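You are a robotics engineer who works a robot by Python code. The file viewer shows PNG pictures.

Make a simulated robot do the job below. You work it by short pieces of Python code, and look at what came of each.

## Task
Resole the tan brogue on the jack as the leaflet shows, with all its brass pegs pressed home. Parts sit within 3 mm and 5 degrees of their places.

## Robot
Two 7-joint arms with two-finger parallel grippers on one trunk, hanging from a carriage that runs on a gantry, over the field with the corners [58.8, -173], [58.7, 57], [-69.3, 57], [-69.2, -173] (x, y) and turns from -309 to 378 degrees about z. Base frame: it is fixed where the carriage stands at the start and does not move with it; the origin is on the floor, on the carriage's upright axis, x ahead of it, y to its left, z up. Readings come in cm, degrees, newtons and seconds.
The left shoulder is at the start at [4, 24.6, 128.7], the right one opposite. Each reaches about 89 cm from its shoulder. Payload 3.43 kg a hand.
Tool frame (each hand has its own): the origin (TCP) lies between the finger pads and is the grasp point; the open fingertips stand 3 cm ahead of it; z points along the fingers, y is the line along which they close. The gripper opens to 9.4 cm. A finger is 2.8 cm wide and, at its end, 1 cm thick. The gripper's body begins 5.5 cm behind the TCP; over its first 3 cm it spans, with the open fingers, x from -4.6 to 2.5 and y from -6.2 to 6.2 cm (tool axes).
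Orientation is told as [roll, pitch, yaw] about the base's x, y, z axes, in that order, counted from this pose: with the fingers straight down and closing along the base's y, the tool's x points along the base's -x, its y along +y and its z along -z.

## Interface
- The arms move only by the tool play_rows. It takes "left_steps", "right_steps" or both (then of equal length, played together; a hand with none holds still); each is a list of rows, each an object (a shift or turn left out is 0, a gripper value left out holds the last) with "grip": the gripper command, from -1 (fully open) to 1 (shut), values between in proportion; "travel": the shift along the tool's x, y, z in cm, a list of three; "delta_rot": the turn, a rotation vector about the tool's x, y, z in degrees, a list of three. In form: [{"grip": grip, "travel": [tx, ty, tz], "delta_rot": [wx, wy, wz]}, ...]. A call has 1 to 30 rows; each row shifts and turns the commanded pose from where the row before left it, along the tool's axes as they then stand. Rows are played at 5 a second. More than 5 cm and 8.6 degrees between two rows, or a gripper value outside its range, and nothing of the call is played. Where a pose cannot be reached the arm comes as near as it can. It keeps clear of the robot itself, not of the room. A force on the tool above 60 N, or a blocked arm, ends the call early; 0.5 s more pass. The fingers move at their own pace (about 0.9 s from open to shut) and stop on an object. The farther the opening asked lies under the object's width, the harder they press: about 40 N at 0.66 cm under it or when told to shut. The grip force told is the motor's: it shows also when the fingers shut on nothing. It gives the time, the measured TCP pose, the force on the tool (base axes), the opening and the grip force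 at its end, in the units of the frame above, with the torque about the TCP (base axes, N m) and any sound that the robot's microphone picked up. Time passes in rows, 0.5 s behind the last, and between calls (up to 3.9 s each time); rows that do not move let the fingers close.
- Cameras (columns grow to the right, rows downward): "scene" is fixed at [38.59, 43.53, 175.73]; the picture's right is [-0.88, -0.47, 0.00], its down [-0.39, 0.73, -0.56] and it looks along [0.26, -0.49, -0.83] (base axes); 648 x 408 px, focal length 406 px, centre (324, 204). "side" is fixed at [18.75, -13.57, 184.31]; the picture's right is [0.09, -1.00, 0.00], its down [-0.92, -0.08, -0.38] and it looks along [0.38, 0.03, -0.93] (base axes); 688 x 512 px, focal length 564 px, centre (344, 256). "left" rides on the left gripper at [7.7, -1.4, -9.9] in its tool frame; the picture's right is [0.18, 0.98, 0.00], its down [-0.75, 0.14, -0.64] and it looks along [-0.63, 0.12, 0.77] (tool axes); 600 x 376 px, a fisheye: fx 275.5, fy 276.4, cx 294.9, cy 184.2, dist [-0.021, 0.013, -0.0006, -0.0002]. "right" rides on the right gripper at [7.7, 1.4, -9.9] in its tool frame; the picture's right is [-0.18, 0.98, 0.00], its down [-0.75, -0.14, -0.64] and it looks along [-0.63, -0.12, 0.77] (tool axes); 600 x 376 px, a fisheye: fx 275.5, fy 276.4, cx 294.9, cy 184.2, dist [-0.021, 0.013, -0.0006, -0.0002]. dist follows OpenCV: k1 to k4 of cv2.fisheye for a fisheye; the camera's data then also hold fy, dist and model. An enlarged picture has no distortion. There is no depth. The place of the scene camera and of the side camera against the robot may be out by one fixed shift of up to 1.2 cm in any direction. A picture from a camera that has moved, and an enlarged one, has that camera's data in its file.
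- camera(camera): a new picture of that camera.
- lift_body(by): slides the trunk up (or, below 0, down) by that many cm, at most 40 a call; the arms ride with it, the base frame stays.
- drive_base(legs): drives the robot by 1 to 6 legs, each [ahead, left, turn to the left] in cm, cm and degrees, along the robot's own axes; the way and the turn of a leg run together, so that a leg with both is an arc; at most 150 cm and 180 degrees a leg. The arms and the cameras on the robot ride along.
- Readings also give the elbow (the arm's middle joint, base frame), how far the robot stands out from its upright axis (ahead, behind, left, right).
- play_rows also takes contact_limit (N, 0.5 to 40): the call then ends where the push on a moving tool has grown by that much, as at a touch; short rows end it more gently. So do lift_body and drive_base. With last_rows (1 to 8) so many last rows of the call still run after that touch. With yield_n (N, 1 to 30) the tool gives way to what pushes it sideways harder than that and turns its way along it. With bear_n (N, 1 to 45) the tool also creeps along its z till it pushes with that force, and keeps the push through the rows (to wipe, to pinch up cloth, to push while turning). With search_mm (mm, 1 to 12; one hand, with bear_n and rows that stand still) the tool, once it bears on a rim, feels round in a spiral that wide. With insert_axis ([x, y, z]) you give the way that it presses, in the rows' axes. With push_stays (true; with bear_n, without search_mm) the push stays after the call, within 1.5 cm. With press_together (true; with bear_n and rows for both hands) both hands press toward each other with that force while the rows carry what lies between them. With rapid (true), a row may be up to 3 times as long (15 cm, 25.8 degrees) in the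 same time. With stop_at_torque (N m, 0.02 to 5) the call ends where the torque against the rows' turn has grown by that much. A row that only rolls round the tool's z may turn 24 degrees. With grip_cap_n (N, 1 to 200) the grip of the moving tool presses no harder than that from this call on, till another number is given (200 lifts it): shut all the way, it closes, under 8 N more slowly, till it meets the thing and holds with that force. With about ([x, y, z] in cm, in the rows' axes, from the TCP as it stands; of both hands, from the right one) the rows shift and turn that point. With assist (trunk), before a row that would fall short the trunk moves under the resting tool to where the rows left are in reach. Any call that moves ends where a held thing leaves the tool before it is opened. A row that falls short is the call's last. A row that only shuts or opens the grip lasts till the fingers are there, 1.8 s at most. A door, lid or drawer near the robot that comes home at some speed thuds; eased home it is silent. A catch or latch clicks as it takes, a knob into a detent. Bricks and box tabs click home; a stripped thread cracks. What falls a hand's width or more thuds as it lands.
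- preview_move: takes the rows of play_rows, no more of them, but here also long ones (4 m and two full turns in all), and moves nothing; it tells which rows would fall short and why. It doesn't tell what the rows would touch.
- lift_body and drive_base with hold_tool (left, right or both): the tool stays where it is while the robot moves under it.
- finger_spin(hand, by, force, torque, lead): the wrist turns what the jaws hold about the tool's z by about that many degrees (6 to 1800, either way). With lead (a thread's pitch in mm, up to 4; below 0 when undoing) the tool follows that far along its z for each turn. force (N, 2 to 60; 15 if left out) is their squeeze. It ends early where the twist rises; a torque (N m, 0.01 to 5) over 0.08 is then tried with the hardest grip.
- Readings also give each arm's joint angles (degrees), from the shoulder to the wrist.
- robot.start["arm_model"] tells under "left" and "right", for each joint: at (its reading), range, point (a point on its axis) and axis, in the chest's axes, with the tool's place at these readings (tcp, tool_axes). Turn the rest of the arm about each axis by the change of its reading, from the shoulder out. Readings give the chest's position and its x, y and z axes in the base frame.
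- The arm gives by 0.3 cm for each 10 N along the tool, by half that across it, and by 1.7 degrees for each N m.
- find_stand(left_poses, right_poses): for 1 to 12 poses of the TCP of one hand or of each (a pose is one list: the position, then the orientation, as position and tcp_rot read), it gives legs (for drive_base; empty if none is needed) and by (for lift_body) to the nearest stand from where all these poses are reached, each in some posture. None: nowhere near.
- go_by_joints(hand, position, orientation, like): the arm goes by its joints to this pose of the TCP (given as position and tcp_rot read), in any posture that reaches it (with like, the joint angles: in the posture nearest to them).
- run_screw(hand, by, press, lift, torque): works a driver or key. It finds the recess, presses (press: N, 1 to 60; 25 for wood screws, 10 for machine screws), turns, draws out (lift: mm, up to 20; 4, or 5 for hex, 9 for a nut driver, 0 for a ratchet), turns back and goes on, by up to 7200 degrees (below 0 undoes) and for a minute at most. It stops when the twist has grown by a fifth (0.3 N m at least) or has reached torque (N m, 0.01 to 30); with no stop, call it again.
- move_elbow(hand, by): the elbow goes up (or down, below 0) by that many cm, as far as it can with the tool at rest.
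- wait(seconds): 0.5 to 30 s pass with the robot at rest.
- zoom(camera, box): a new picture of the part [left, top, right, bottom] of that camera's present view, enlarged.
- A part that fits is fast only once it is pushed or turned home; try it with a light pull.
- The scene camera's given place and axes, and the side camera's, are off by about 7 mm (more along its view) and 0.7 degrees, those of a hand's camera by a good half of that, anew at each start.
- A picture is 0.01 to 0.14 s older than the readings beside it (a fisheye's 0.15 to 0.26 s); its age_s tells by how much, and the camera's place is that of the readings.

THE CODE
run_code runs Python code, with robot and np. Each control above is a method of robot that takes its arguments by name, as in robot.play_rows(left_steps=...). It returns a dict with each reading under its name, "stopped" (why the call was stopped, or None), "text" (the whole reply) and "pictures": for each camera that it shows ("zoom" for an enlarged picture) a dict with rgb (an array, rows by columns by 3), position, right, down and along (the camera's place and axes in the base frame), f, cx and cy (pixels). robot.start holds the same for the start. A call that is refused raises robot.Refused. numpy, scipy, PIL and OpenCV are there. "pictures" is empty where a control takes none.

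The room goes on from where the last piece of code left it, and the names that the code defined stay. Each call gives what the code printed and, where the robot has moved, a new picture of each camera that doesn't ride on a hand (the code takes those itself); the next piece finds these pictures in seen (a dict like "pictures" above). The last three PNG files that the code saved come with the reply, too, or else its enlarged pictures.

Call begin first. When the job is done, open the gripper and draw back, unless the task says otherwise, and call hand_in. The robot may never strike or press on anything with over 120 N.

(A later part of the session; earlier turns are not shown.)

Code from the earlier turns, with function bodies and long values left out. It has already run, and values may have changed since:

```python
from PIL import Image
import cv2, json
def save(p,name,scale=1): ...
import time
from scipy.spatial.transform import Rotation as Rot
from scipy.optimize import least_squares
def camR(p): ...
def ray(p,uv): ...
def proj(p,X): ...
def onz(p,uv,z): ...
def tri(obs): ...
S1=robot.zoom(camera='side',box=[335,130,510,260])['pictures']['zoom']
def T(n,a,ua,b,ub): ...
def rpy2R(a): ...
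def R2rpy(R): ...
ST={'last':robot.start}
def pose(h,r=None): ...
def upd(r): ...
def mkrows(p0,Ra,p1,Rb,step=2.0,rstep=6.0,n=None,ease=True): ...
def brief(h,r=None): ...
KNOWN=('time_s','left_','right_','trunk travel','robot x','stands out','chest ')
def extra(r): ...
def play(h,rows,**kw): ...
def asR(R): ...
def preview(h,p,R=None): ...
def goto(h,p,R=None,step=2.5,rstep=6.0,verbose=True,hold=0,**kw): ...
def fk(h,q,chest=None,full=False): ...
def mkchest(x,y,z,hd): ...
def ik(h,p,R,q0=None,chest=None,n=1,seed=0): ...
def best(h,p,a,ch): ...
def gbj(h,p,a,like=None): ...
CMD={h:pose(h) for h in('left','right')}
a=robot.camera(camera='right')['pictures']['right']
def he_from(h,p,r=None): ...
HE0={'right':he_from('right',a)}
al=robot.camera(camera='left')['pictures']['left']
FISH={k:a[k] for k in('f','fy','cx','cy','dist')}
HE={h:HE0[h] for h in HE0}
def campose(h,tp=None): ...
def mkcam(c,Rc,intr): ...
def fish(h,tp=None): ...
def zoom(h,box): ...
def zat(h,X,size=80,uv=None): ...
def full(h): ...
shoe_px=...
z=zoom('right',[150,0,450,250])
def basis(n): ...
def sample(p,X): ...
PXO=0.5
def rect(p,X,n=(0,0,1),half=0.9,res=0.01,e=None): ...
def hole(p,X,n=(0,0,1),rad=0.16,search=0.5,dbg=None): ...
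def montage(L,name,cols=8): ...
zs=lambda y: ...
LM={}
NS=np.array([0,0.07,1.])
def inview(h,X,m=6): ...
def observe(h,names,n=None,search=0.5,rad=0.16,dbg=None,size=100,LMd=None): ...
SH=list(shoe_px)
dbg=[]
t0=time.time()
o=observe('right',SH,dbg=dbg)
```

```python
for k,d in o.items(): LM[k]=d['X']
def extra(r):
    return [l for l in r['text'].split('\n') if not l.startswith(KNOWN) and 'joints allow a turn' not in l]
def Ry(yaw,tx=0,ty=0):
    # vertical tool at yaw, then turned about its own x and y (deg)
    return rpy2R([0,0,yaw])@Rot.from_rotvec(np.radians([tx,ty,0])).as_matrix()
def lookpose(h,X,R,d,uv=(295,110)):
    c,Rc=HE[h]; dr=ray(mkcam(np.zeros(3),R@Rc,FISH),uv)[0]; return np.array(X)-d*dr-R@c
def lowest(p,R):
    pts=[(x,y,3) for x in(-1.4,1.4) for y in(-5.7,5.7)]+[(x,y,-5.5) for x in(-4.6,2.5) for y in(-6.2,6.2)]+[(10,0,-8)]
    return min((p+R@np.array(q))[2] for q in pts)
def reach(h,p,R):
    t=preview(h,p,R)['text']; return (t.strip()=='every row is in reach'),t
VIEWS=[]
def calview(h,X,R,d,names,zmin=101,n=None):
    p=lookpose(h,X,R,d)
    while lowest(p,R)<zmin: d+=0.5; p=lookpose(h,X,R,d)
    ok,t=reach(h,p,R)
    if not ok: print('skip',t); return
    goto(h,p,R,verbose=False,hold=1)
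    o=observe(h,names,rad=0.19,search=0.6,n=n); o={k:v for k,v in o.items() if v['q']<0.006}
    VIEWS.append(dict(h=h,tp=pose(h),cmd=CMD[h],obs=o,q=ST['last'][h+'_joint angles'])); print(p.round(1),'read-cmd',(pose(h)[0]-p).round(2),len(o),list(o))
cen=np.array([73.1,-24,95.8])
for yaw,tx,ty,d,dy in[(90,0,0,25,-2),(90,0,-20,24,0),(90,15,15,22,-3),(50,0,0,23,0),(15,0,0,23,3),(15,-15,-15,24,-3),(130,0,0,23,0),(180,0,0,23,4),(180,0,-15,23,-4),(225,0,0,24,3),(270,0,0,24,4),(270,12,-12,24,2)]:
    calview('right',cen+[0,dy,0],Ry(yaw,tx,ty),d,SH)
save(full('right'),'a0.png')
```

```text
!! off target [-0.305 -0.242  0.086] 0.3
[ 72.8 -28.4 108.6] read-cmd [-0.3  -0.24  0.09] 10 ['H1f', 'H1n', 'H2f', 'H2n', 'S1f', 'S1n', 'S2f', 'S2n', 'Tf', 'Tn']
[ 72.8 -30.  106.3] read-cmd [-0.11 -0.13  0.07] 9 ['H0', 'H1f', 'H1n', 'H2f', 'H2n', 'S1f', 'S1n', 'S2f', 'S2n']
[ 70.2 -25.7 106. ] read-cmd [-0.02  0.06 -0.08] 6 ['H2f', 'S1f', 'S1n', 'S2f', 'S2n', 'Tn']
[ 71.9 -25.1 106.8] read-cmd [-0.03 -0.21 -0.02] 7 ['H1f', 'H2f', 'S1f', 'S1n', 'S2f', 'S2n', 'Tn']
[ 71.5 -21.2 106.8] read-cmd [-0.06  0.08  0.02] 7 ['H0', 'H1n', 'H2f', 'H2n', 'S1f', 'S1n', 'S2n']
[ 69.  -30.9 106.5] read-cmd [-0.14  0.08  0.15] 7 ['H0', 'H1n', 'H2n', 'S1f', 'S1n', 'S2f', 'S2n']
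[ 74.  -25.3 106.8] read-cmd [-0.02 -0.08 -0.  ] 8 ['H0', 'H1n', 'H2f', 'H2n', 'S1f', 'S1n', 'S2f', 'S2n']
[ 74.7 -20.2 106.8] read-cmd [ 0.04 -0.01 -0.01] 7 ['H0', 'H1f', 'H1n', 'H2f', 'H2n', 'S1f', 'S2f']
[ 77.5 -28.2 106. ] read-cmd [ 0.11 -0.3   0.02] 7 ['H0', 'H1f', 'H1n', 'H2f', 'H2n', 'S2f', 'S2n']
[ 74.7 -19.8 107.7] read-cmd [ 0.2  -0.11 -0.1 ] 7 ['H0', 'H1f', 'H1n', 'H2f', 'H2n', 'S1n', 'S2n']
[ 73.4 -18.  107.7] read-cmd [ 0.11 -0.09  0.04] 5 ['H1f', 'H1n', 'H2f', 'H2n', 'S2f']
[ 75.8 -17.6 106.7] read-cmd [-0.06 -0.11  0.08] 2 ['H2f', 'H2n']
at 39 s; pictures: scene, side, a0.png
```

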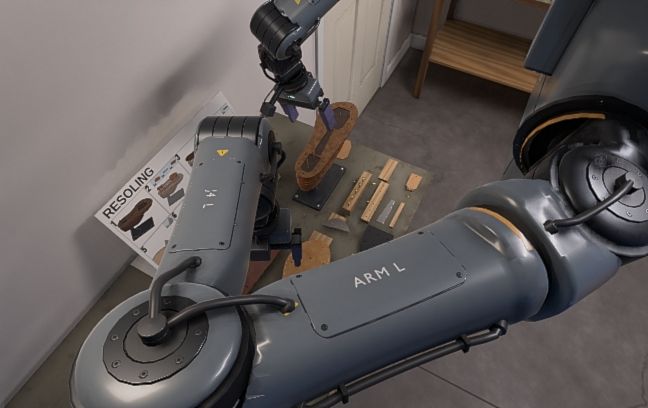

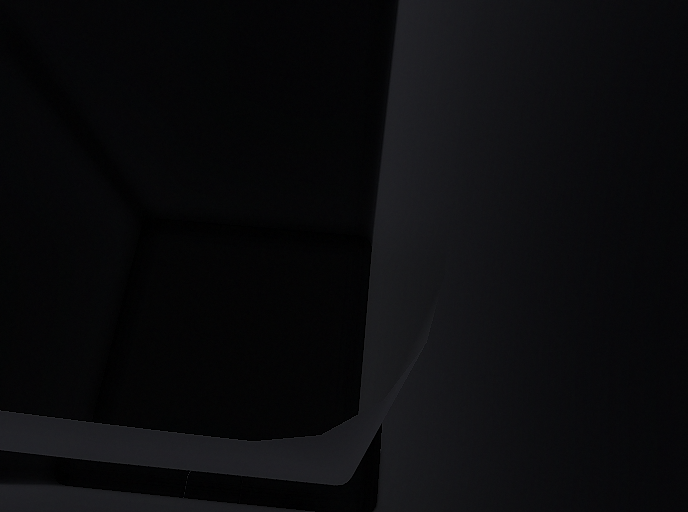

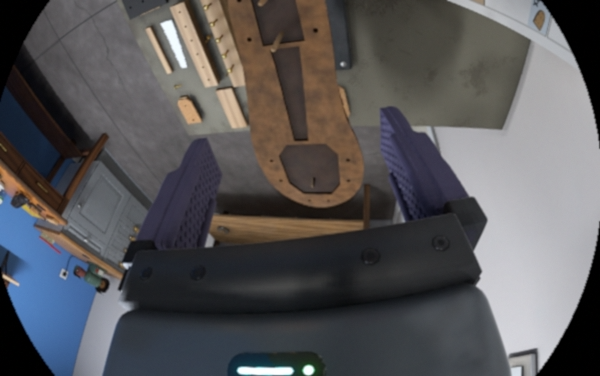

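```python
def bundle(views,LM,use='cmd',sp=0.06,sr=0.12,so=0.0004,fixHE=(),verbose=True,fixLM=()):
    names=sorted({k for v in views for k in v['obs']}); hs=sorted({v['h'] for v in views})
    nl=len(names); ix={k:i for i,k in enumerate(names)}
    def unpack(x):
        he={h:(HE[h][0]+x[6*i:6*i+3],HE[h][1]@Rot.from_rotvec(x[6*i+3:6*i+6]).as_matrix()) for i,h in enumerate(hs)}
        o=6*len(hs); L=np.array([LM[k] for k in names])+x[o:o+3*nl].reshape(-1,3); return he,L,x[o+3*nl:].reshape(-1,6)
    def f(x,det=False):
        he,L,D=unpack(x); R_=[];E=[]
        for v,d in zip(views,D):
            t,R=v[use]; t=t+d[:3]; R=Rot.from_rotvec(d[3:]).as_matrix()@R; c,Rc=he[v['h']]; c=t+R@c; Rc=R@Rc
            if v['obs']:
                ks=list(v['obs']); P=(L[[ix[k] for k in ks]]-c)@Rc; P/=np.linalg.norm(P,axis=1,keepdims=True)
                e=(P-np.array([v['obs'][k]['dc'] for k in ks])); R_.append(e.ravel()/so); E.append(np.linalg.norm(e,axis=1))
            R_.append(d[:3]/sp); R_.append(np.degrees(d[3:])/sr)
        for i,h in enumerate(hs): R_.append(x[6*i:6*i+6]/(np.array([1,1,1,.03,.03,.03])*(1e-4 if h in fixHE else 1)))
        for k in fixLM:
            if k in ix: R_.append((L[ix[k]]-LM[k])/0.003)
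        R_.append((L-np.array([LM[k] for k in names])).ravel()/3)
        return E if det else np.concatenate(R_)
    s=least_squares(f,np.zeros(6*len(hs)+3*nl+6*len(views)),loss='soft_l1',f_scale=2,x_scale='jac',max_nfev=60)
    he,L,D=unpack(s.x); E=f(s.x,True)
    if verbose:
        print('cost',round(s.cost,1),'obs err mrad med/max',np.median(np.concatenate(E))*1e3,np.concatenate(E).max()*1e3)
        print('pose dev rms',D[:,:3].std(0),np.degrees(D[:,3:].std(0)))
        C=np.linalg.pinv(s.jac.T@s.jac)
        for i,h in enumerate(hs): print(h,'he',he[h][0],'+-',np.sqrt(np.diag(C))[6*i:6*i+3],'drot',np.degrees(s.x[6*i+3:6*i+6]))
    return he,dict(zip(names,L)),D
for use in('cmd','tp'):
    he,L,D=bundle(VIEWS,LM,use)
    print(np.c_[D[:,:3],np.degrees(D[:,3:])])
    for k in L: print(k,L[k])
```

```text
cost 88.1 obs err mrad med/max 0.13978358898967397 1.1485110923001556
pose dev rms [0.056 0.127 0.074] [0.093 0.044 0.517]
right he [ 7.917  1.365 -9.995] +- [0.099 0.059 0.21 ] drot [-0.385  0.485 -0.217]
[[-0.143 -0.234  0.138  0.027  0.044 -0.079]
 [ 0.081 -0.119  0.116 -0.028  0.033  0.042]
 [ 0.035  0.022 -0.028  0.05   0.014  0.25 ]
 [ 0.046 -0.001 -0.095  0.034  0.023 -0.173]
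 [-0.001  0.008 -0.013 -0.021  0.003  0.394]
 [-0.023  0.105  0.123 -0.044  0.006  0.203]
 [-0.025  0.028 -0.018  0.042 -0.007 -0.163]
 [-0.017  0.076 -0.063  0.031 -0.035  0.198]
 [ 0.011  0.123  0.018  0.197 -0.112  0.053]
 [ 0.034 -0.292 -0.045 -0.229 -0.006 -1.352]
 [ 0.024 -0.064 -0.044 -0.014 -0.045 -1.124]
 [-0.062  0.092 -0.008  0.06   0.058  0.023]]
H0 [73.098 -9.429 94.944]
H1f [ 75.568 -11.707  94.983]
H1n [ 70.658 -11.757  94.993]
H2f [ 75.753 -15.119  95.069]
H2n [ 70.539 -15.167  95.072]
S1f [ 77.371 -27.139  97.111]
S1n [ 69.798 -27.204  97.092]
S2f [ 77.303 -30.345  97.07 ]
S2n [ 70.028 -30.411  97.059]
Tf [ 74.713 -34.99   96.662]
Tn [ 72.427 -35.003  96.519]
cost 90.4 obs err mrad med/max 0.13337802178077096 1.1864335809447721
pose dev rms [0.049 0.14  0.048] [0.124 0.052 0.537]
right he [  7.9     1.344 -10.068] +- [0.099 0.061 0.235] drot [-0.309  0.282  0.11 ]
[[ 0.042 -0.089  0.057 -0.088 -0.023  0.108]
 [ 0.091 -0.081  0.046 -0.081 -0.033  0.115]
 [-0.039 -0.123  0.025 -0.054  0.073  0.218]
 [ 0.006  0.173 -0.072  0.022  0.022 -0.172]
 [ 0.031 -0.045 -0.026 -0.092 -0.006  0.402]
 [ 0.018  0.045  0.028  0.094 -0.09   0.167]
 [-0.06  -0.005  0.012  0.288  0.059 -0.155]
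 [-0.003 -0.001 -0.037 -0.027 -0.048 -0.044]
 [-0.081  0.266  0.022  0.106 -0.019  0.02 ]
 [-0.057 -0.234  0.061 -0.196  0.097 -1.324]
 [-0.     0.024 -0.082  0.103 -0.007 -1.309]
 [ 0.049  0.217 -0.05   0.083 -0.034 -0.   ]]
H0 [73.2   -9.426 94.918]
H1f [ 75.665 -11.727  94.965]
H1n [ 70.736 -11.746  94.968]
H2f [ 75.829 -15.152  95.05 ]
H2n [ 70.594 -15.167  95.048]
S1f [ 77.372 -27.231  97.096]
S1n [ 69.766 -27.248  97.084]
S2f [ 77.282 -30.452  97.056]
S2n [ 69.976 -30.47   97.052]
Tf [ 74.646 -35.096  96.644]
Tn [ 72.353 -35.091  96.499]
at 39 s; pictures: none, as the robot has not moved
```

```python
he,L,D=bundle(VIEWS,LM,'cmd',verbose=False)
LM.update(L); HE.update(he); NS=np.array([0,0,1.])
OLDV=VIEWS; VIEWS=[]
def calview(h,X,R,d,names,zmin=101,n=None,search=0.35,uv=(295,110)):
    p=lookpose(h,X,R,d,uv)
    while lowest(p,R)<zmin: d+=0.5; p=lookpose(h,X,R,d,uv)
    ok,t=reach(h,p,R)
    if not ok: print('skip',t); return
    goto(h,p,R,verbose=False,hold=1)
    o=observe(h,names,rad=0.185,search=search,n=n); o={k:v for k,v in o.items() if v['q']<0.006 and v['s']>0.5}
    VIEWS.append(dict(h=h,tp=pose(h),cmd=CMD[h],obs=o,q=ST['last'][h+'_joint angles'])); print(p.round(1),'read-cmd',(pose(h)[0]-p).round(2),len(o),list(o))
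cen=np.array([73.1,-23,96.3])
for yaw,tx,ty,d,dy in[(270,0,-10,26,4),(270,-12,15,24,2),(235,10,-10,25,2),(180,0,-25,26,0),(180,0,10,25,-3),(135,-10,-20,25,0),(90,0,-30,27,0),(90,-15,0,26,-3),(90,0,0,23,4),(45,10,-25,25,0),(10,0,-30,26,0),(10,0,5,25,-4),(90,0,0,26,-3)]:
    calview('right',cen+[0,dy,0],Ry(yaw,tx,ty),d,SH)
for use in('cmd','tp'):
    he,L,D=bundle(VIEWS,LM,use)
    print(np.c_[D[:,:3],np.degrees(D[:,3:])])
    for k in L: print(k,L[k])
```

```text
[ 73.6 -13.8 109.2] read-cmd [-0.03 -0.02  0.03] 9 ['H0', 'H1f', 'H1n', 'H2f', 'H2n', 'S1f', 'S1n', 'S2f', 'S2n']
[ 70.9 -22.1 108. ] read-cmd [-0.06  0.01  0.03] 7 ['H1n', 'H2f', 'H2n', 'S1f', 'S1n', 'S2f', 'S2n']
[ 77.8 -18.7 108.1] read-cmd [ 0.13  0.04 -0.11] 8 ['H0', 'H1f', 'H1n', 'H2f', 'H2n', 'S1f', 'S1n', 'S2n']
skip right hand would fall short: row 2 (row 2: joint 3 at its end (1 is at the shoulder); short by 0.8 cm and 6.0 degrees; another posture of the arm reaches the last pose; with assist the robot looks for a place from which the rows are in reach)
[ 73.3 -26.4 109.2] read-cmd [-0.18  0.1  -0.11] 10 ['H0', 'H1f', 'H1n', 'H2f', 'S1f', 'S1n', 'S2f', 'S2n', 'Tf', 'Tn']
[ 79.  -26.5 107.3] read-cmd [ 0.12 -0.04  0.08] 7 ['H0', 'H2f', 'H2n', 'S1f', 'S1n', 'S2f', 'S2n']
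[ 72.6 -33.1 107.2] read-cmd [0.02 0.03 0.18] 8 ['H1f', 'H1n', 'H2f', 'H2n', 'S1f', 'S1n', 'S2f', 'S2n']
[ 76.2 -28.9 109.5] read-cmd [ 0.02  0.16 -0.09] 11 ['H0', 'H1f', 'H1n', 'H2f', 'H2n', 'S1f', 'S1n', 'S2f', 'S2n', 'Tf', 'Tn']
[ 72.9 -20.6 107.2] read-cmd [0.02 0.11 0.13] 5 ['H1f', 'H1n', 'H2f', 'H2n', 'S1f']
[ 66.1 -26.6 106.5] read-cmd [-0.01  0.04  0.04] 6 ['H2f', 'H2n', 'S1f', 'S1n', 'S2f', 'S2n']
[ 63.9 -24.2 106.6] read-cmd [-0.14  0.12  0.  ] 8 ['H0', 'H1n', 'H2f', 'H2n', 'S1f', 'S1n', 'S2f', 'S2n']
[ 71.7 -26.9 109.1] read-cmd [-0.01  0.14 -0.1 ] 9 ['H0', 'H1f', 'H1n', 'H2n', 'S1f', 'S1n', 'S2f', 'S2n', 'Tn']
[ 72.6 -28.9 109.9] read-cmd [-0.1  -0.13 -0.03] 10 ['H1f', 'H1n', 'H2f', 'H2n', 'S1f', 'S1n', 'S2f', 'S2n', 'Tf', 'Tn']
cost 30.6 obs err mrad med/max 0.08596039072558517 0.23708037017076738
pose dev rms [0.061 0.043 0.088] [0.059 0.087 0.11 ]
right he [  7.824   1.401 -10.014] +- [0.081 0.046 0.172] drot [ 0.159 -0.287  0.415]
[[-0.044  0.008  0.055  0.02   0.041 -0.15 ]
 [-0.007 -0.01   0.049 -0.069 -0.006  0.009]
 [ 0.051 -0.016 -0.067 -0.073 -0.117 -0.109]
 [-0.052 -0.011 -0.038  0.01   0.002 -0.087]
 [ 0.04  -0.006 -0.065  0.055 -0.138  0.28 ]
 [ 0.139 -0.041  0.076  0.1    0.115  0.054]
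 [-0.055  0.054 -0.125 -0.065  0.075  0.074]
 [ 0.014  0.019  0.048  0.025 -0.013  0.028]
 [ 0.068 -0.003  0.209 -0.046 -0.172 -0.018]
 [ 0.011  0.015 -0.031 -0.067  0.073  0.   ]
 [-0.08   0.083 -0.086  0.01   0.051  0.059]
 [-0.052 -0.096  0.031  0.082 -0.011 -0.106]]
H0 [73.22  -9.482 94.908]
H1f [ 75.677 -11.789  94.959]
H1n [ 70.763 -11.79   94.968]
H2f [ 75.829 -15.198  95.042]
H2n [ 70.614 -15.199  95.052]
S1f [ 77.343 -27.233  97.091]
S1n [ 69.766 -27.239  97.108]
S2f [ 77.244 -30.445  97.055]
S2n [ 69.967 -30.45   97.071]
Tf [ 74.637 -35.067  96.518]
Tn [ 72.328 -35.068  96.52 ]
cost 26.4 obs err mrad med/max 0.07740423458246437 0.23493369927348076
pose dev rms [0.045 0.061 0.074] [0.041 0.059 0.12 ]
right he [ 7.819  1.394 -9.724] +- [0.081 0.045 0.172] drot [ 0.171 -0.323  0.423]
[[ 0.001  0.075  0.059 -0.015  0.04  -0.008]
 [ 0.011 -0.046  0.012 -0.098  0.006  0.102]
 [-0.019 -0.024  0.041  0.01  -0.053  0.106]
 [ 0.031 -0.068  0.054 -0.057 -0.032 -0.051]
 [-0.037  0.07  -0.127 -0.009 -0.023  0.295]
 [ 0.106 -0.098 -0.11   0.009 -0.044 -0.07 ]
 [-0.048 -0.008 -0.033 -0.027  0.1   -0.062]
 [-0.03  -0.008 -0.053 -0.023  0.013 -0.025]
 [-0.002  0.008  0.146  0.031 -0.131 -0.202]
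 [ 0.058 -0.03  -0.043  0.009  0.029 -0.093]
 [-0.056  0.028  0.002  0.039  0.074  0.039]
 [ 0.007  0.126  0.047  0.061 -0.024 -0.039]]
H0 [73.246 -9.461 94.697]
H1f [ 75.694 -11.765  94.753]
H1n [ 70.793 -11.76   94.755]
H2f [ 75.841 -15.163  94.834]
H2n [ 70.64  -15.159  94.838]
S1f [ 77.334 -27.166  96.878]
S1n [ 69.78  -27.163  96.887]
S2f [ 77.23  -30.368  96.842]
S2n [ 69.977 -30.364  96.85 ]
Tf [ 74.626 -34.969  96.295]
Tn [ 72.326 -34.968  96.296]
at 66 s; pictures: scene, side, 180_zoom.png, 181_zoom.png, 182_zoom.png
```

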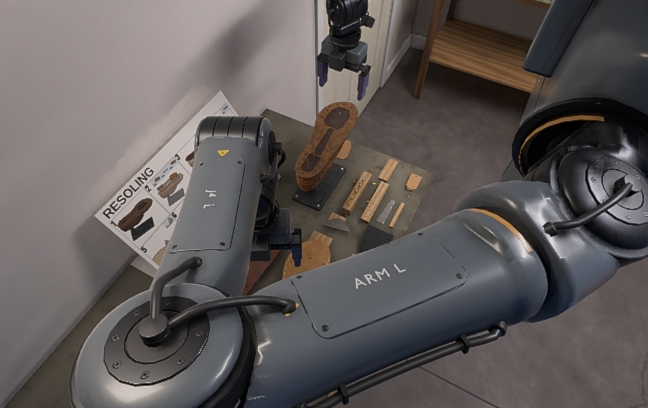

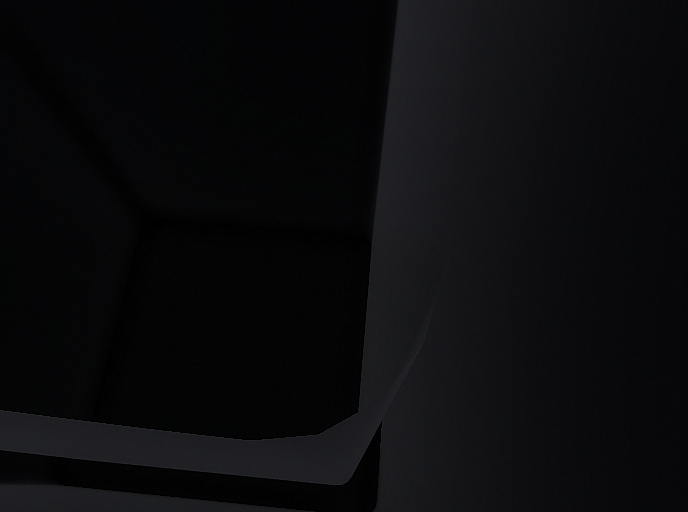

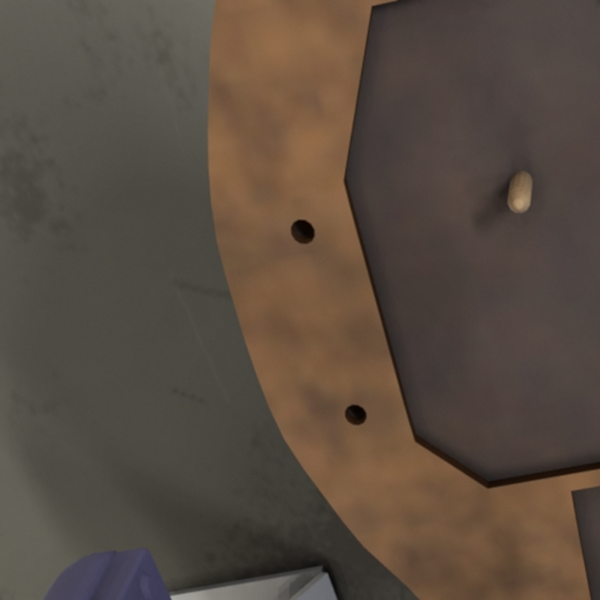

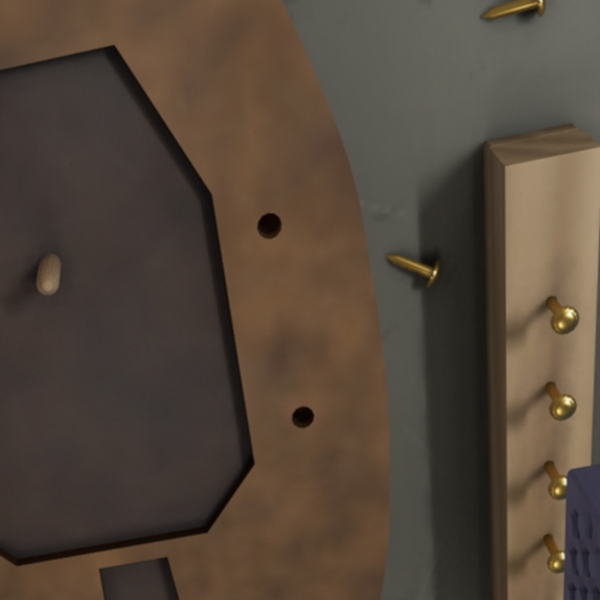

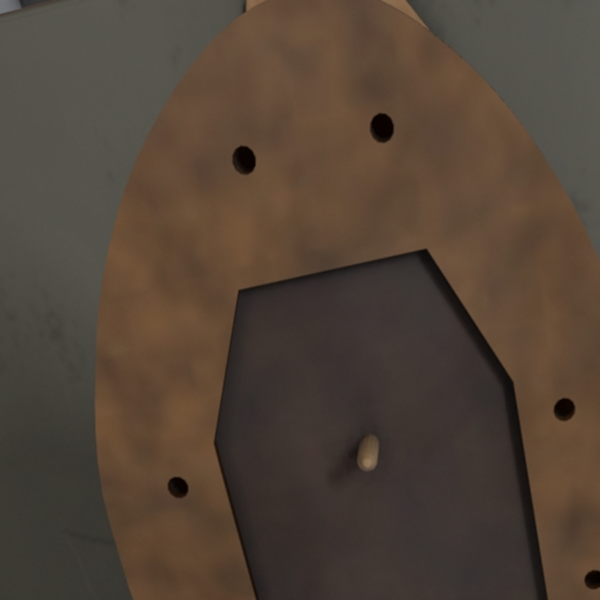

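```python
def avgpose(a,b,w=0.5):
    return (1-w)*a[0]+w*b[0], a[1]@Rot.from_rotvec(w*Rot.from_matrix(a[1].T@b[1]).as_rotvec()).as_matrix()
for v in VIEWS: v['avg']=avgpose(v['cmd'],v['tp'])
he,L,D=bundle(VIEWS,LM,'avg',sp=0.05,sr=0.1); LM.update(L); HE.update(he)
for k in L: print(k,L[k])
REF={'left':None,'right':None}
def est(h):
    if REF[h] is not None and REF[h][0] is ST['last']: return REF[h][1]
    m=pose(h)
    return avgpose(CMD[h],m) if np.linalg.norm(CMD[h][0]-m[0])<0.35 else m
def campose(h,tp=None):
    t,R=tp if tp is not None else est(h); c,Rc=HE[h]; return t+R@c,R@Rc
def pnp(h,o,LMd=None,sp=0.08,sr=0.12,so=0.0003):
    LMd=LMd or LM; REF[h]=None; t0,R0_=est(h); ks=list(o); P=np.array([LMd[k] for k in ks]); Dc=np.array([o[k]['dc'] for k in ks])
    def tp(x): return t0+x[:3],Rot.from_rotvec(x[3:]).as_matrix()@R0_
    def f(x):
        c,Rc=campose(h,tp(x)); Q=(P-c)@Rc; Q/=np.linalg.norm(Q,axis=1,keepdims=True)
        return np.r_[(Q-Dc).ravel()/so,x[:3]/sp,np.degrees(x[3:])/sr]
    s=least_squares(f,np.zeros(6),loss='soft_l1',f_scale=2,x_scale=[1,1,1,.05,.05,.05])
    e=np.linalg.norm(s.fun[:-6].reshape(-1,3),axis=1)*so*1e3
    REF[h]=(ST['last'],tp(s.x)); return s.x,e
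def locate(h,names=None,search=0.3,verbose=True,rad=0.185,smin=0.5,qmax=0.006,dbg=None):
    REF[h]=None
    o=observe(h,names or SH,rad=rad,search=search,dbg=dbg); o={k:v for k,v in o.items() if v['q']<qmax and v['s']>smin}
    if len(o)<1: print('locate: nothing'); return o
    x,e=pnp(h,o)
    if verbose: print('locate',h,len(o),'true-cmd',(est(h)[0]-CMD[h][0]).round(3),np.degrees(Rot.from_matrix(est(h)[1]@CMD[h][1].T).as_rotvec()).round(2),'maxerr mrad',e.max().round(2))
    return o
def nopic(): Image.fromarray(np.zeros((8,8,3),np.uint8)).save('none.png')
R=Ry(10,0,-35); p=lookpose('right',[73.3,-14,96.5],R,19); print(p,lowest(p,R),reach('right',p,R))
goto('right',p+[0,0,3],R,verbose=False); goto('right',p,R,hold=1)
locate('right')
PV1=zat('right',[73.2,-13.5,96.5],100); save(PV1,'a0.png',1.6)
save(full('right'),'a1.png',1.5)
```

```text
cost 26.4 obs err mrad med/max 0.08725542627011759 0.2020654312786536
pose dev rms [0.047 0.034 0.068] [0.039 0.062 0.098]
right he [ 7.825  1.402 -9.88 ] +- [0.067 0.04  0.138] drot [ 0.161 -0.315  0.425]
H0 [73.235 -9.468 94.81 ]
H1f [ 75.687 -11.774  94.863]
H1n [ 70.778 -11.772  94.869]
H2f [ 75.837 -15.179  94.945]
H2n [ 70.626 -15.177  94.952]
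S1f [ 77.339 -27.202  96.992]
S1n [ 69.77  -27.203  97.004]
S2f [ 77.237 -30.411  96.956]
S2n [ 69.969 -30.41   96.967]
Tf [ 74.629 -35.024  96.412]
Tn [ 72.324 -35.023  96.414]
[ 69.133 -14.754 102.541] 99.28024734949273 (True, 'every row is in reach')
right pos [69.14, -14.64, 102.33] rot [0.3, -35.2, 9.8] F [-0.1, -0.2, -0.2] T [-0.03, -0.01, 0.01] w 9.39 gf 0.1 q [75.9, 27.2, -110.8, 113.3, -53.1, -55.1, 153.6] stop None
locate right 8 true-cmd [ 0.066 -0.034 -0.108] [ 0.1  -0.09 -0.02] maxerr mrad 0.32
at 71 s; pictures: scene, side, a0.png, a1.png
```

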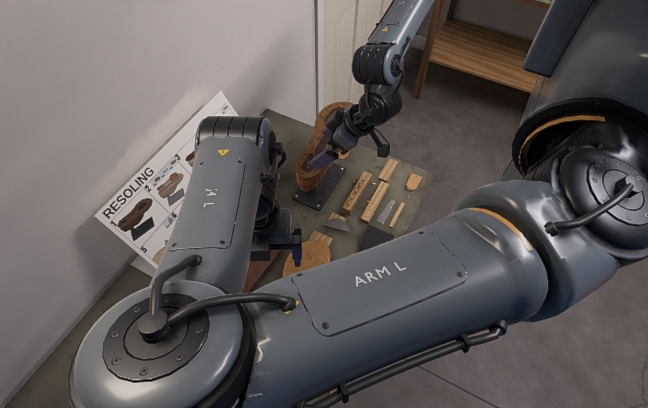

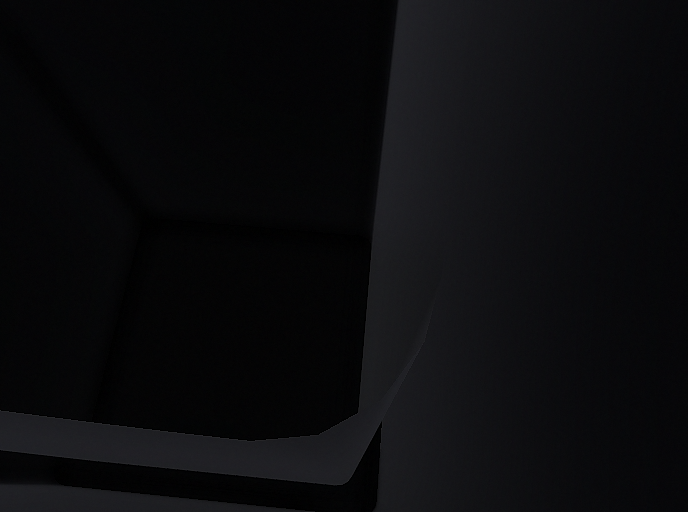

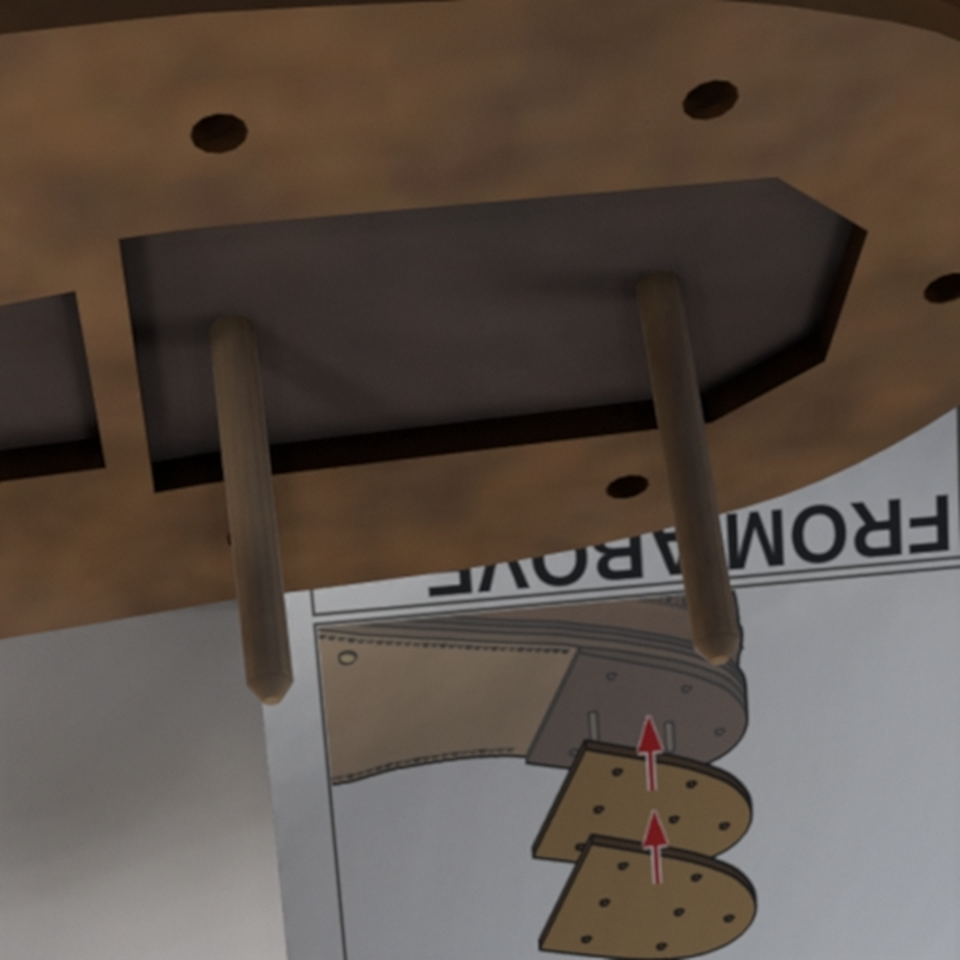

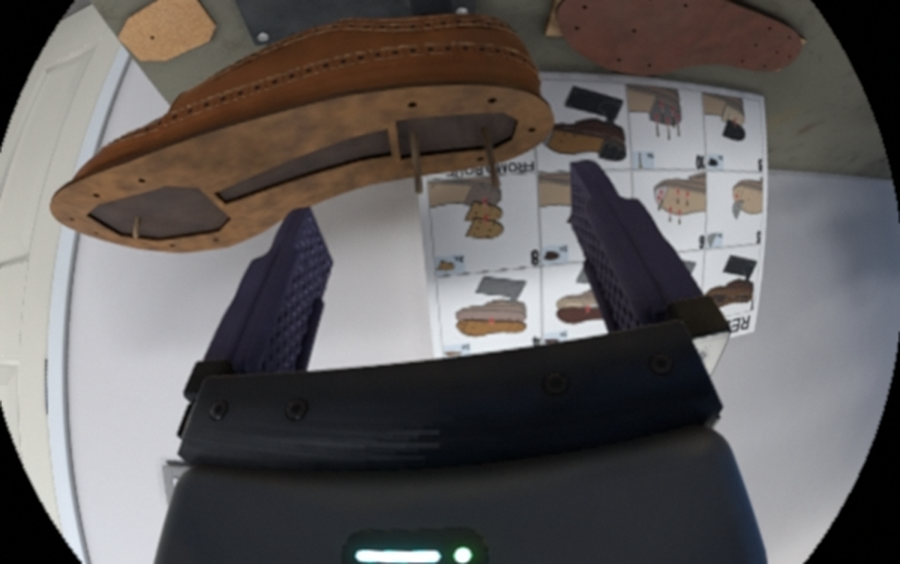

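```python
def ortho(ps,O,e1,e2,r1,r2,res=0.01,grid=0.5,gain=1.3,surf=None,marks=()):
    # columns run along e1 from r1[0] to r1[1]; rows along e2 from r2[0] to r2[1]
    if isinstance(ps,dict): ps=[ps]
    a=np.linspace(r1[0],r1[1],int(abs(r1[1]-r1[0])/res)+1); b=np.linspace(r2[0],r2[1],int(abs(r2[1]-r2[0])/res)+1); A,B=np.meshgrid(a,b)
    X=np.array(O,float)+A[...,None]*np.array(e1,float)+B[...,None]*np.array(e2,float)
    if surf is not None: X[...,2]=surf(X[...,0],X[...,1])
    I=np.zeros(A.shape+(3,)); done=np.zeros(A.shape,bool)
    for p in ps:
        J,ok=sample(p,X); m=ok&~done; I[m]=J[m]; done|=ok
    I=np.ascontiguousarray(np.clip(I*gain,0,255).astype(np.uint8))
    U=lambda v:(v-a[0])/(a[1]-a[0]); V=lambda v:(v-b[0])/(b[1]-b[0])
    if grid:
        G=I.copy()
        for v in np.arange(np.ceil(min(r1)/grid),np.floor(max(r1)/grid)+1)*grid:
            u=int(round(U(v))); cv2.line(G,(u,0),(u,I.shape[0]),(0,255,255),1)
        for v in np.arange(np.ceil(min(r2)/grid),np.floor(max(r2)/grid)+1)*grid:
            u=int(round(V(v))); cv2.line(G,(0,u),(I.shape[1],u),(0,255,255),1)
        I=cv2.addWeighted(I,0.72,G,0.28,0)
        for v in np.arange(np.ceil(min(r1)/grid),np.floor(max(r1)/grid)+1)*grid: cv2.putText(I,'%g'%round(v,2),(int(U(v))+2,12),0,0.38,(255,255,0),1,cv2.LINE_AA)
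        for v in np.arange(np.ceil(min(r2)/grid),np.floor(max(r2)/grid)+1)*grid: cv2.putText(I,'%g'%round(v,2),(2,int(V(v))-2),0,0.38,(255,255,0),1,cv2.LINE_AA)
    for m in marks: cv2.drawMarker(I,(int(round(U(m[0]))),int(round(V(m[1])))),(255,0,0),cv2.MARKER_CROSS,9,1)
    return I
def top(ps,z,xr,yr,res=0.01,grid=0.5,marks=(),**k):
    # as the side camera shows it: columns run toward -y, rows toward -x
    s=z if callable(z) else None
    return ortho(ps,[0,0,0 if s else z],[0,1,0],[1,0,0],(max(yr),min(yr)),(max(xr),min(xr)),res,grid,surf=s,marks=[(m[1],m[0]) for m in marks],**k)
def sideyz(ps,x,yr,zr,res=0.01,grid=0.5,**k): return ortho(ps,[x,0,0],[0,1,0],[0,0,1],(max(yr),min(yr)),(max(zr),min(zr)),res,grid,**k)
def sidexz(ps,y,xr,zr,res=0.01,grid=0.5,**k): return ortho(ps,[0,y,0],[1,0,0],[0,0,1],(min(xr),max(xr)),(max(zr),min(zr)),res,grid,**k)
def hcat(L):
    H=max(x.shape[0] for x in L); return np.hstack([np.pad(x,((0,H-x.shape[0]),(0,6),(0,0))) for x in L])
def vcat(L):
    W=max(x.shape[1] for x in L); return np.vstack([np.pad(x,((0,6),(0,W-x.shape[1]),(0,0))) for x in L])
PV1b=zat('right',[73.2,-20,96],130)
goto('right',CMD['right'][0]+[0,-15,1.5],hold=1,verbose=False); locate('right')
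PV2=zat('right',[73.5,-30.4,97],100); PV2b=zat('right',[73.2,-22,96],130)
save(hcat([sideyz(PV1,73.23,(-16,-11),(94,98.5),gain=2),sideyz(PV2,73.55,(-32.5,-28.5),(95.5,99),gain=2)]),'a0.png')
goto('right',CMD['right'][0]+[0,0,4],verbose=False)
R=Ry(90,0,15); TV=[]
for y in(-12.5,-20,-29):
    p=lookpose('right',[73.3,y,96],R,21,(295,70)); goto('right',p,R,hold=1,verbose=False); print(p,lowest(p,R)); locate('right')
    TV.append(zat('right',[73.3,y,96],140))
R=Ry(90,0,-25); p=lookpose('right',[73.3,-31,97],R,21); goto('right',p,R,hold=1,verbose=False); locate('right')
PV3=zat('right',[73.5,-30.4,97],80); PV3b=zat('right',[73.2,-13.5,96.5],70)
save(hcat([sidexz(PV3,-30.41,(72,75),(95.5,99),gain=2),sidexz(PV3b,-15.18,(72,75),(94,98.5),gain=2),sidexz(PV3b,-11.77,(72,75),(94,98.5),gain=2)]),'a1.png')
from scipy.interpolate import PchipInterpolator
zprof=PchipInterpolator([-38,-35.02,-30.41,-27.2,-24,-20,-17,-15.18,-11.77,-9.47,-8],[95.8,96.413,96.96,97.0,96.6,95.7,95.15,94.95,94.866,94.81,94.78])
ZS=lambda x,y:zprof(y)
save(vcat([hcat([top(TV[0],ZS,(70,76.5),(-17,-9),0.0125),top(TV[1],ZS,(71,75.5),(-25.5,-15.5),0.0125)]),top(TV[2],ZS,(69,78),(-34.5,-24),0.0125)]),'a2.png')
```

```text
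locate right 9 true-cmd [-0.117  0.083 -0.102] [ 0.17 -0.07  0.1 ] maxerr mrad 0.08
[ 73.706  -7.927 105.404] 102.14343908962871
locate right 5 true-cmd [0.192 0.115 0.068] [ 0.03  0.   -0.5 ] maxerr mrad 0.24
[ 73.706 -15.427 105.404] 102.14343908962871
locate right 5 true-cmd [ 0.022 -0.032 -0.207] [ 0.01 -0.01 -0.09] maxerr mrad 0.12
[ 73.706 -24.427 105.404] 102.14343908962871
locate: nothing
locate right 8 true-cmd [-0.183  0.007  0.026] [-0.08 -0.12 -0.01] maxerr mrad 0.12
at 83 s; pictures: scene, side, a0.png, a1.png, a2.png
```

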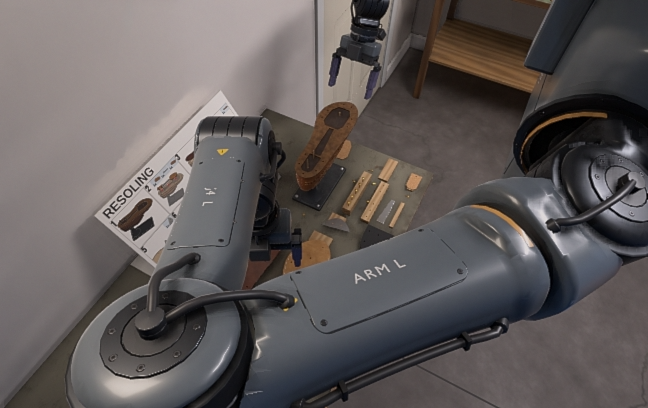

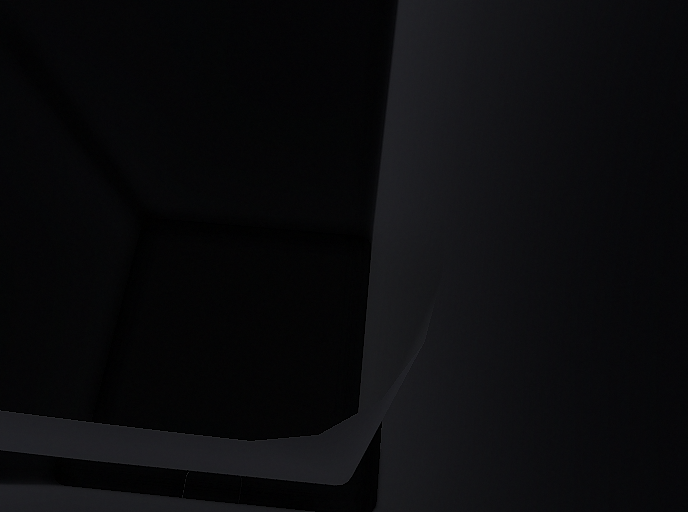

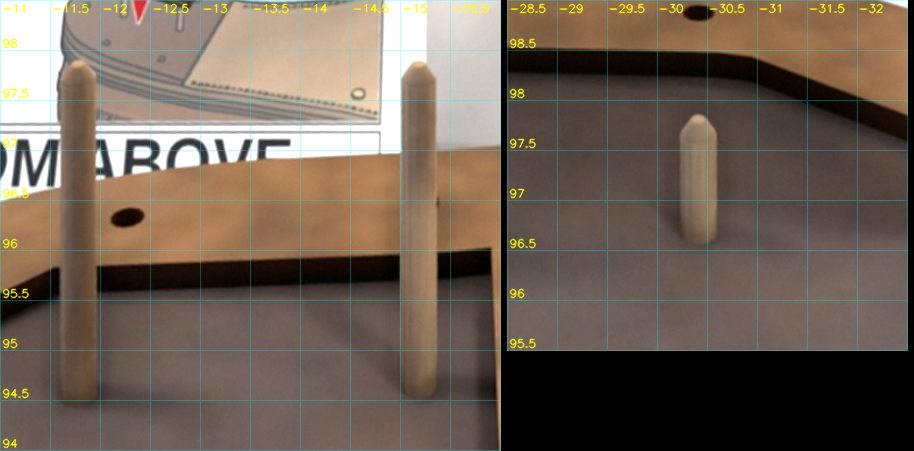

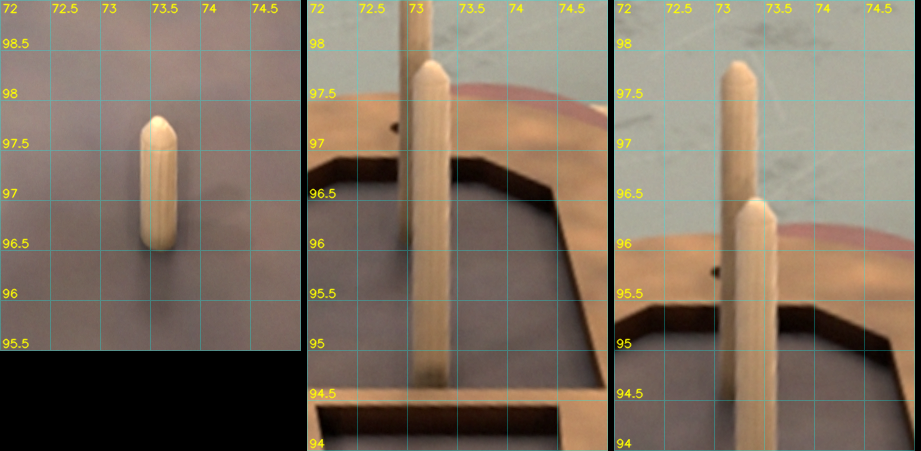

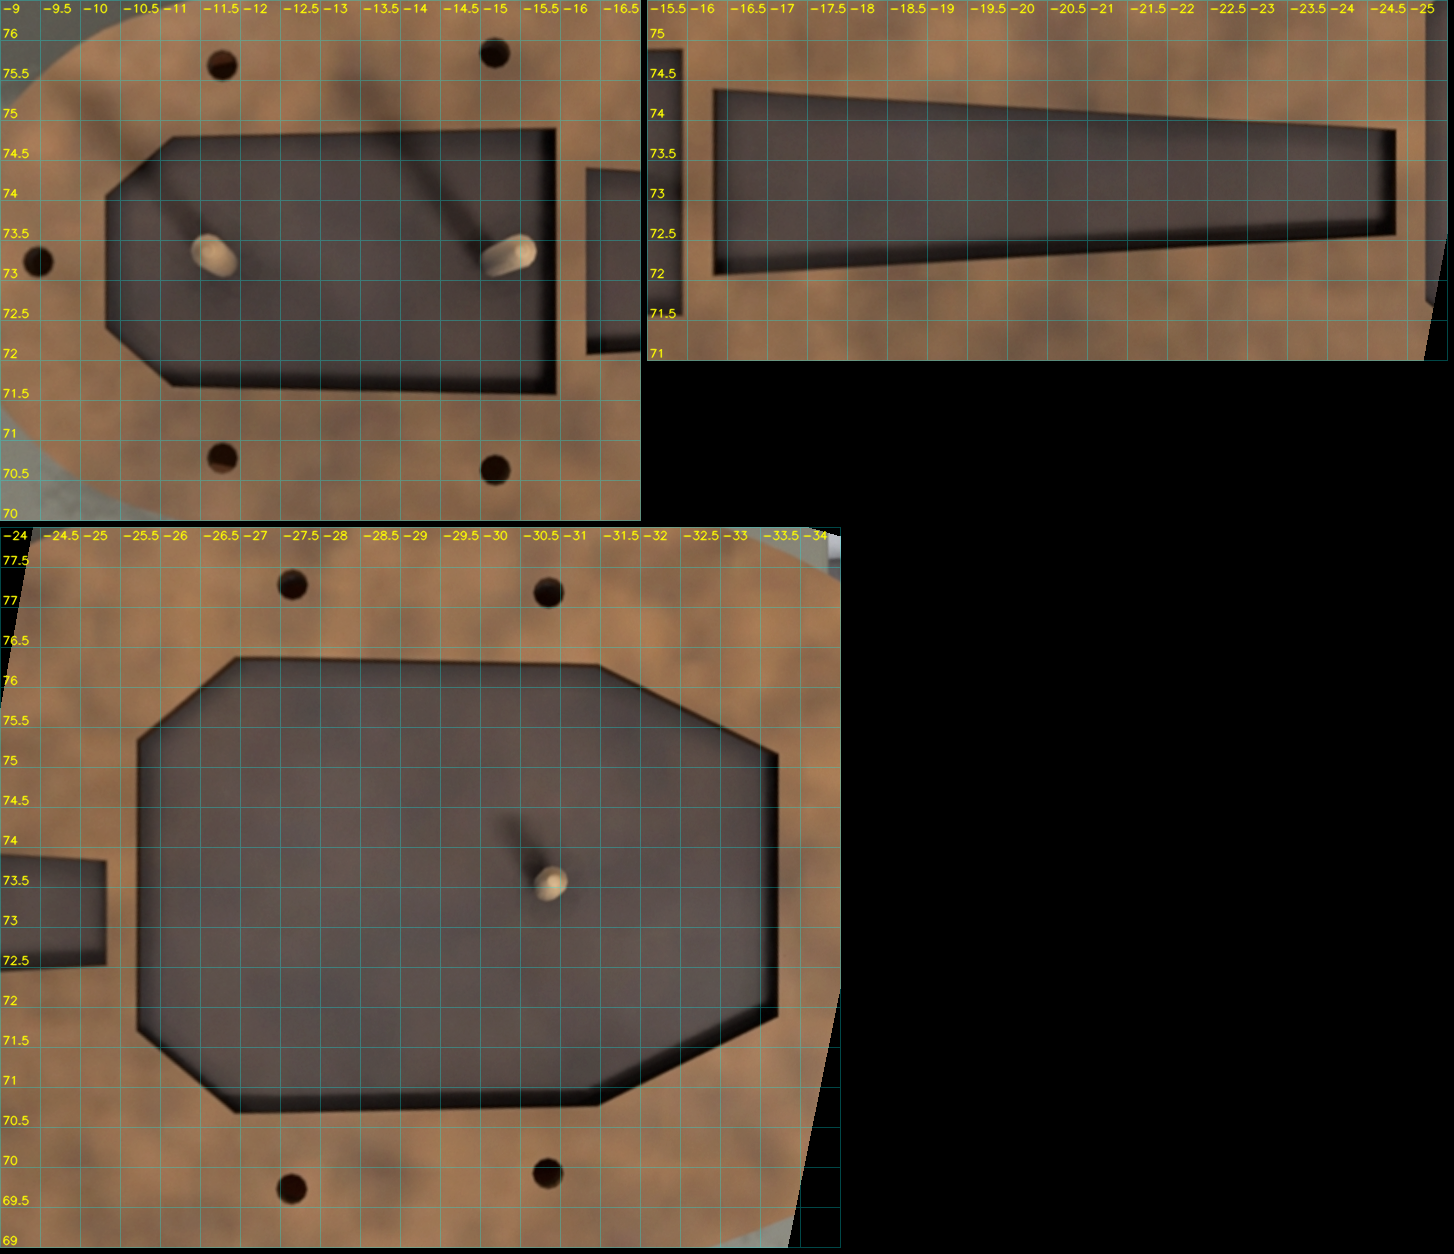

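```python
PIN={'P1':np.array([73.235,-11.78,97.87]),'P2':np.array([73.235,-15.18,97.87]),'P3':np.array([73.58,-30.41,97.82])}
print('leaflet',tri([(robot.start['pictures']['side'],(169,3)),(robot.start['pictures']['scene'],(95,216))]),tri([(robot.start['pictures']['side'],(394,18)),(robot.start['pictures']['scene'],(220,91))]),tri([(robot.start['pictures']['side'],(188,149)),(robot.start['pictures']['scene'],(190,297))]))
goto('right',[60,-50,110],Ry(90),verbose=False)
def drive(legs,**kw):
    r=upd(robot.drive_base(legs=legs,**kw)); print(extra(r),r['chest position'])
    for h in CMD: CMD[h]=pose(h)
    return r
def lift(by,**kw):
    r=upd(robot.lift_body(by=by,**kw)); print(extra(r),r['chest position'])
    for h in CMD: CMD[h]=pose(h)
    return r
drive([[6,-3,0]])
goto('left',[68,0,112],Ry(180))
RV=VIEWS; VIEWS=[]
for yaw,tx,ty,d,dy in[(270,0,0,26,4),(270,0,-25,27,3),(270,-15,10,24,2),(235,10,-15,25,2),(180,0,5,25,2),(180,20,0,25,0),(315,0,-20,26,2),(135,10,10,25,3),(90,0,20,24,3),(45,-10,-15,25,3),(10,0,-30,26,2),(10,-15,5,25,2)]:
    calview('left',cen+[0,dy,0],Ry(yaw,tx,ty),d,SH,search=0.8)
for v in VIEWS: v['avg']=avgpose(v['cmd'],v['tp'])
he,L,D=bundle(VIEWS,LM,'avg',sp=0.05,sr=0.1,fixLM=SH); print(np.c_[D[:,:3],np.degrees(D[:,3:])])
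nopic()
```

```text
leaflet (array([100.164,  26.65 , 104.993]), [0.9556257162150745, 0.9556257162151113]) (array([ 99.598, -15.602, 105.807]), [1.0281466706983904, 1.0281466706984033]) (array([84.769, 26.608, 78.985]), [0.8647321379978807, 0.8647321379978923])
[] [30.74, -10.96, 144.16]
left pos [67.93, 0.01, 112.04] rot [-0.2, 0.2, 179.9] F [0.6, -0.5, -0.5] T [-0.03, 0.0, -0.03] w 9.43 gf 0.0 q [99.3, 27.8, -111.4, 121.0, -71.4, -1.7, 1.5] stop None
[ 72.6 -16.2 110.1] read-cmd [-0.02 -0.08  0.07] 9 ['H0', 'H1f', 'H1n', 'H2f', 'H2n', 'S1f', 'S1n', 'S2f', 'S2n']
[ 72.6 -10.9 108.2] read-cmd [0.02 0.01 0.05] 9 ['H0', 'H1f', 'H1n', 'H2f', 'H2n', 'S1f', 'S1n', 'S2f', 'S2n']
[ 69.7 -21.1 107.9] read-cmd [-0.   -0.   -0.03] 7 ['H1f', 'H2f', 'H2n', 'S1f', 'S1n', 'S2f', 'S2n']
[ 77.8 -17.4 108. ] read-cmd [ 0.06 -0.17 -0.07] 7 ['H1n', 'H2f', 'H2n', 'S1f', 'S1n', 'S2f', 'S2n']
[ 74.4 -20.6 109.3] read-cmd [-0.04 -0.03 -0.26] 8 ['H0', 'H1f', 'H2f', 'H2n', 'S1f', 'S1n', 'S2f', 'Tf']
skip left hand would fall short: row 1 (row 1: joint 2, 5 at its end (1 is at the shoulder); short by 3.2 cm and 10.0 degrees; no clear posture reaches the last pose from here; it does with the tool turned by [0.0, -28.0, -10.0] degrees about the base axes; with assist the robot looks for a place from which the rows are in reach)
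[ 67.6 -16.1 108.3] read-cmd [-0.06  0.16 -0.13] 8 ['H0', 'H1f', 'H1n', 'H2f', 'H2n', 'S1f', 'S1n', 'S2f']
skip left hand would fall short: row 2, 3, 4, 5 (row 2: joint 5, 7 at its end (1 is at the shoulder); short by 1.3 cm and 35.0 degrees; another posture of the arm reaches the last pose; with assist the robot looks for a place from which the rows are in reach)
skip left hand would fall short: row 2, 3, 4 (row 2: joint 5, 7 at its end (1 is at the shoulder); short by 1.0 cm and 25.0 degrees; another posture of the arm reaches the last pose; with assist the robot looks for a place from which the rows are in reach)
skip left hand would fall short: row 1, 2, 3 (row 1: joint 5, 7 at its end (1 is at the shoulder); short by 0.3 cm and 3.0 degrees; no clear posture reaches the last pose from here; it does with the tool turned by [-11.0, -10.0, -4.0] degrees about the base axes; with assist the robot looks for a place from which the rows are in reach)
skip left hand would fall short: row 1, 2 (row 1: joint 5, 7 at its end (1 is at the shoulder); short by 0.9 cm and 6.0 degrees; another posture of the arm reaches the last pose; with assist the robot looks for a place from which the rows are in reach)
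skip left hand would fall short: row 2 (row 2: joint 5, 7 at its end (1 is at the shoulder); short by 2.3 cm and 16.0 degrees; no clear posture reaches the last pose from here; it does with the tool turned by [-12.0, 8.0, 4.0] degrees about the base axes; with assist the robot looks for a place from which the rows are in reach)
cost 115.3 obs err mrad med/max 0.15487793328542268 0.9557198972064522
pose dev rms [0.073 0.163 0.061] [0.141 0.179 0.824]
left he [  7.961  -1.281 -10.291] +- [0.041 0.037 0.031] drot [-0.167 -0.116 -0.544]
[[-0.143  0.352  0.036 -0.011  0.098 -1.504]
 [ 0.026  0.182 -0.106  0.026  0.032 -0.02 ]
 [-0.018 -0.088  0.051 -0.147 -0.005  0.061]
 [-0.042 -0.11  -0.086  0.228 -0.315  1.016]
 [-0.029  0.002  0.024  0.053  0.277  0.235]
 [ 0.101 -0.009  0.013  0.268 -0.081 -0.975]]
at 107 s; pictures: scene, side, none.png
```

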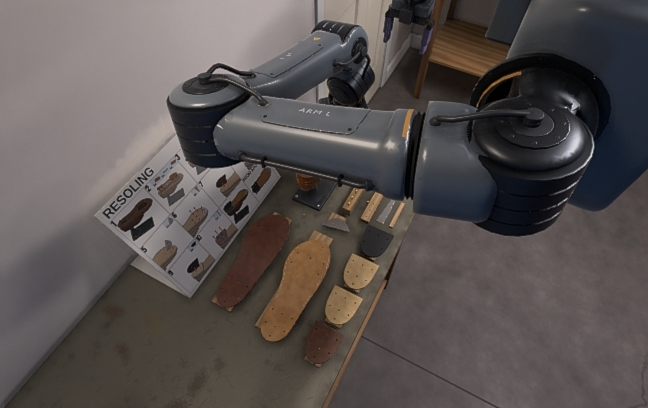

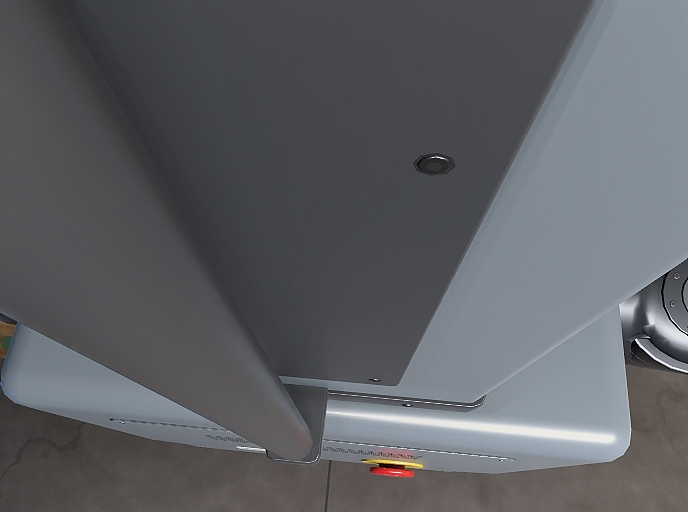

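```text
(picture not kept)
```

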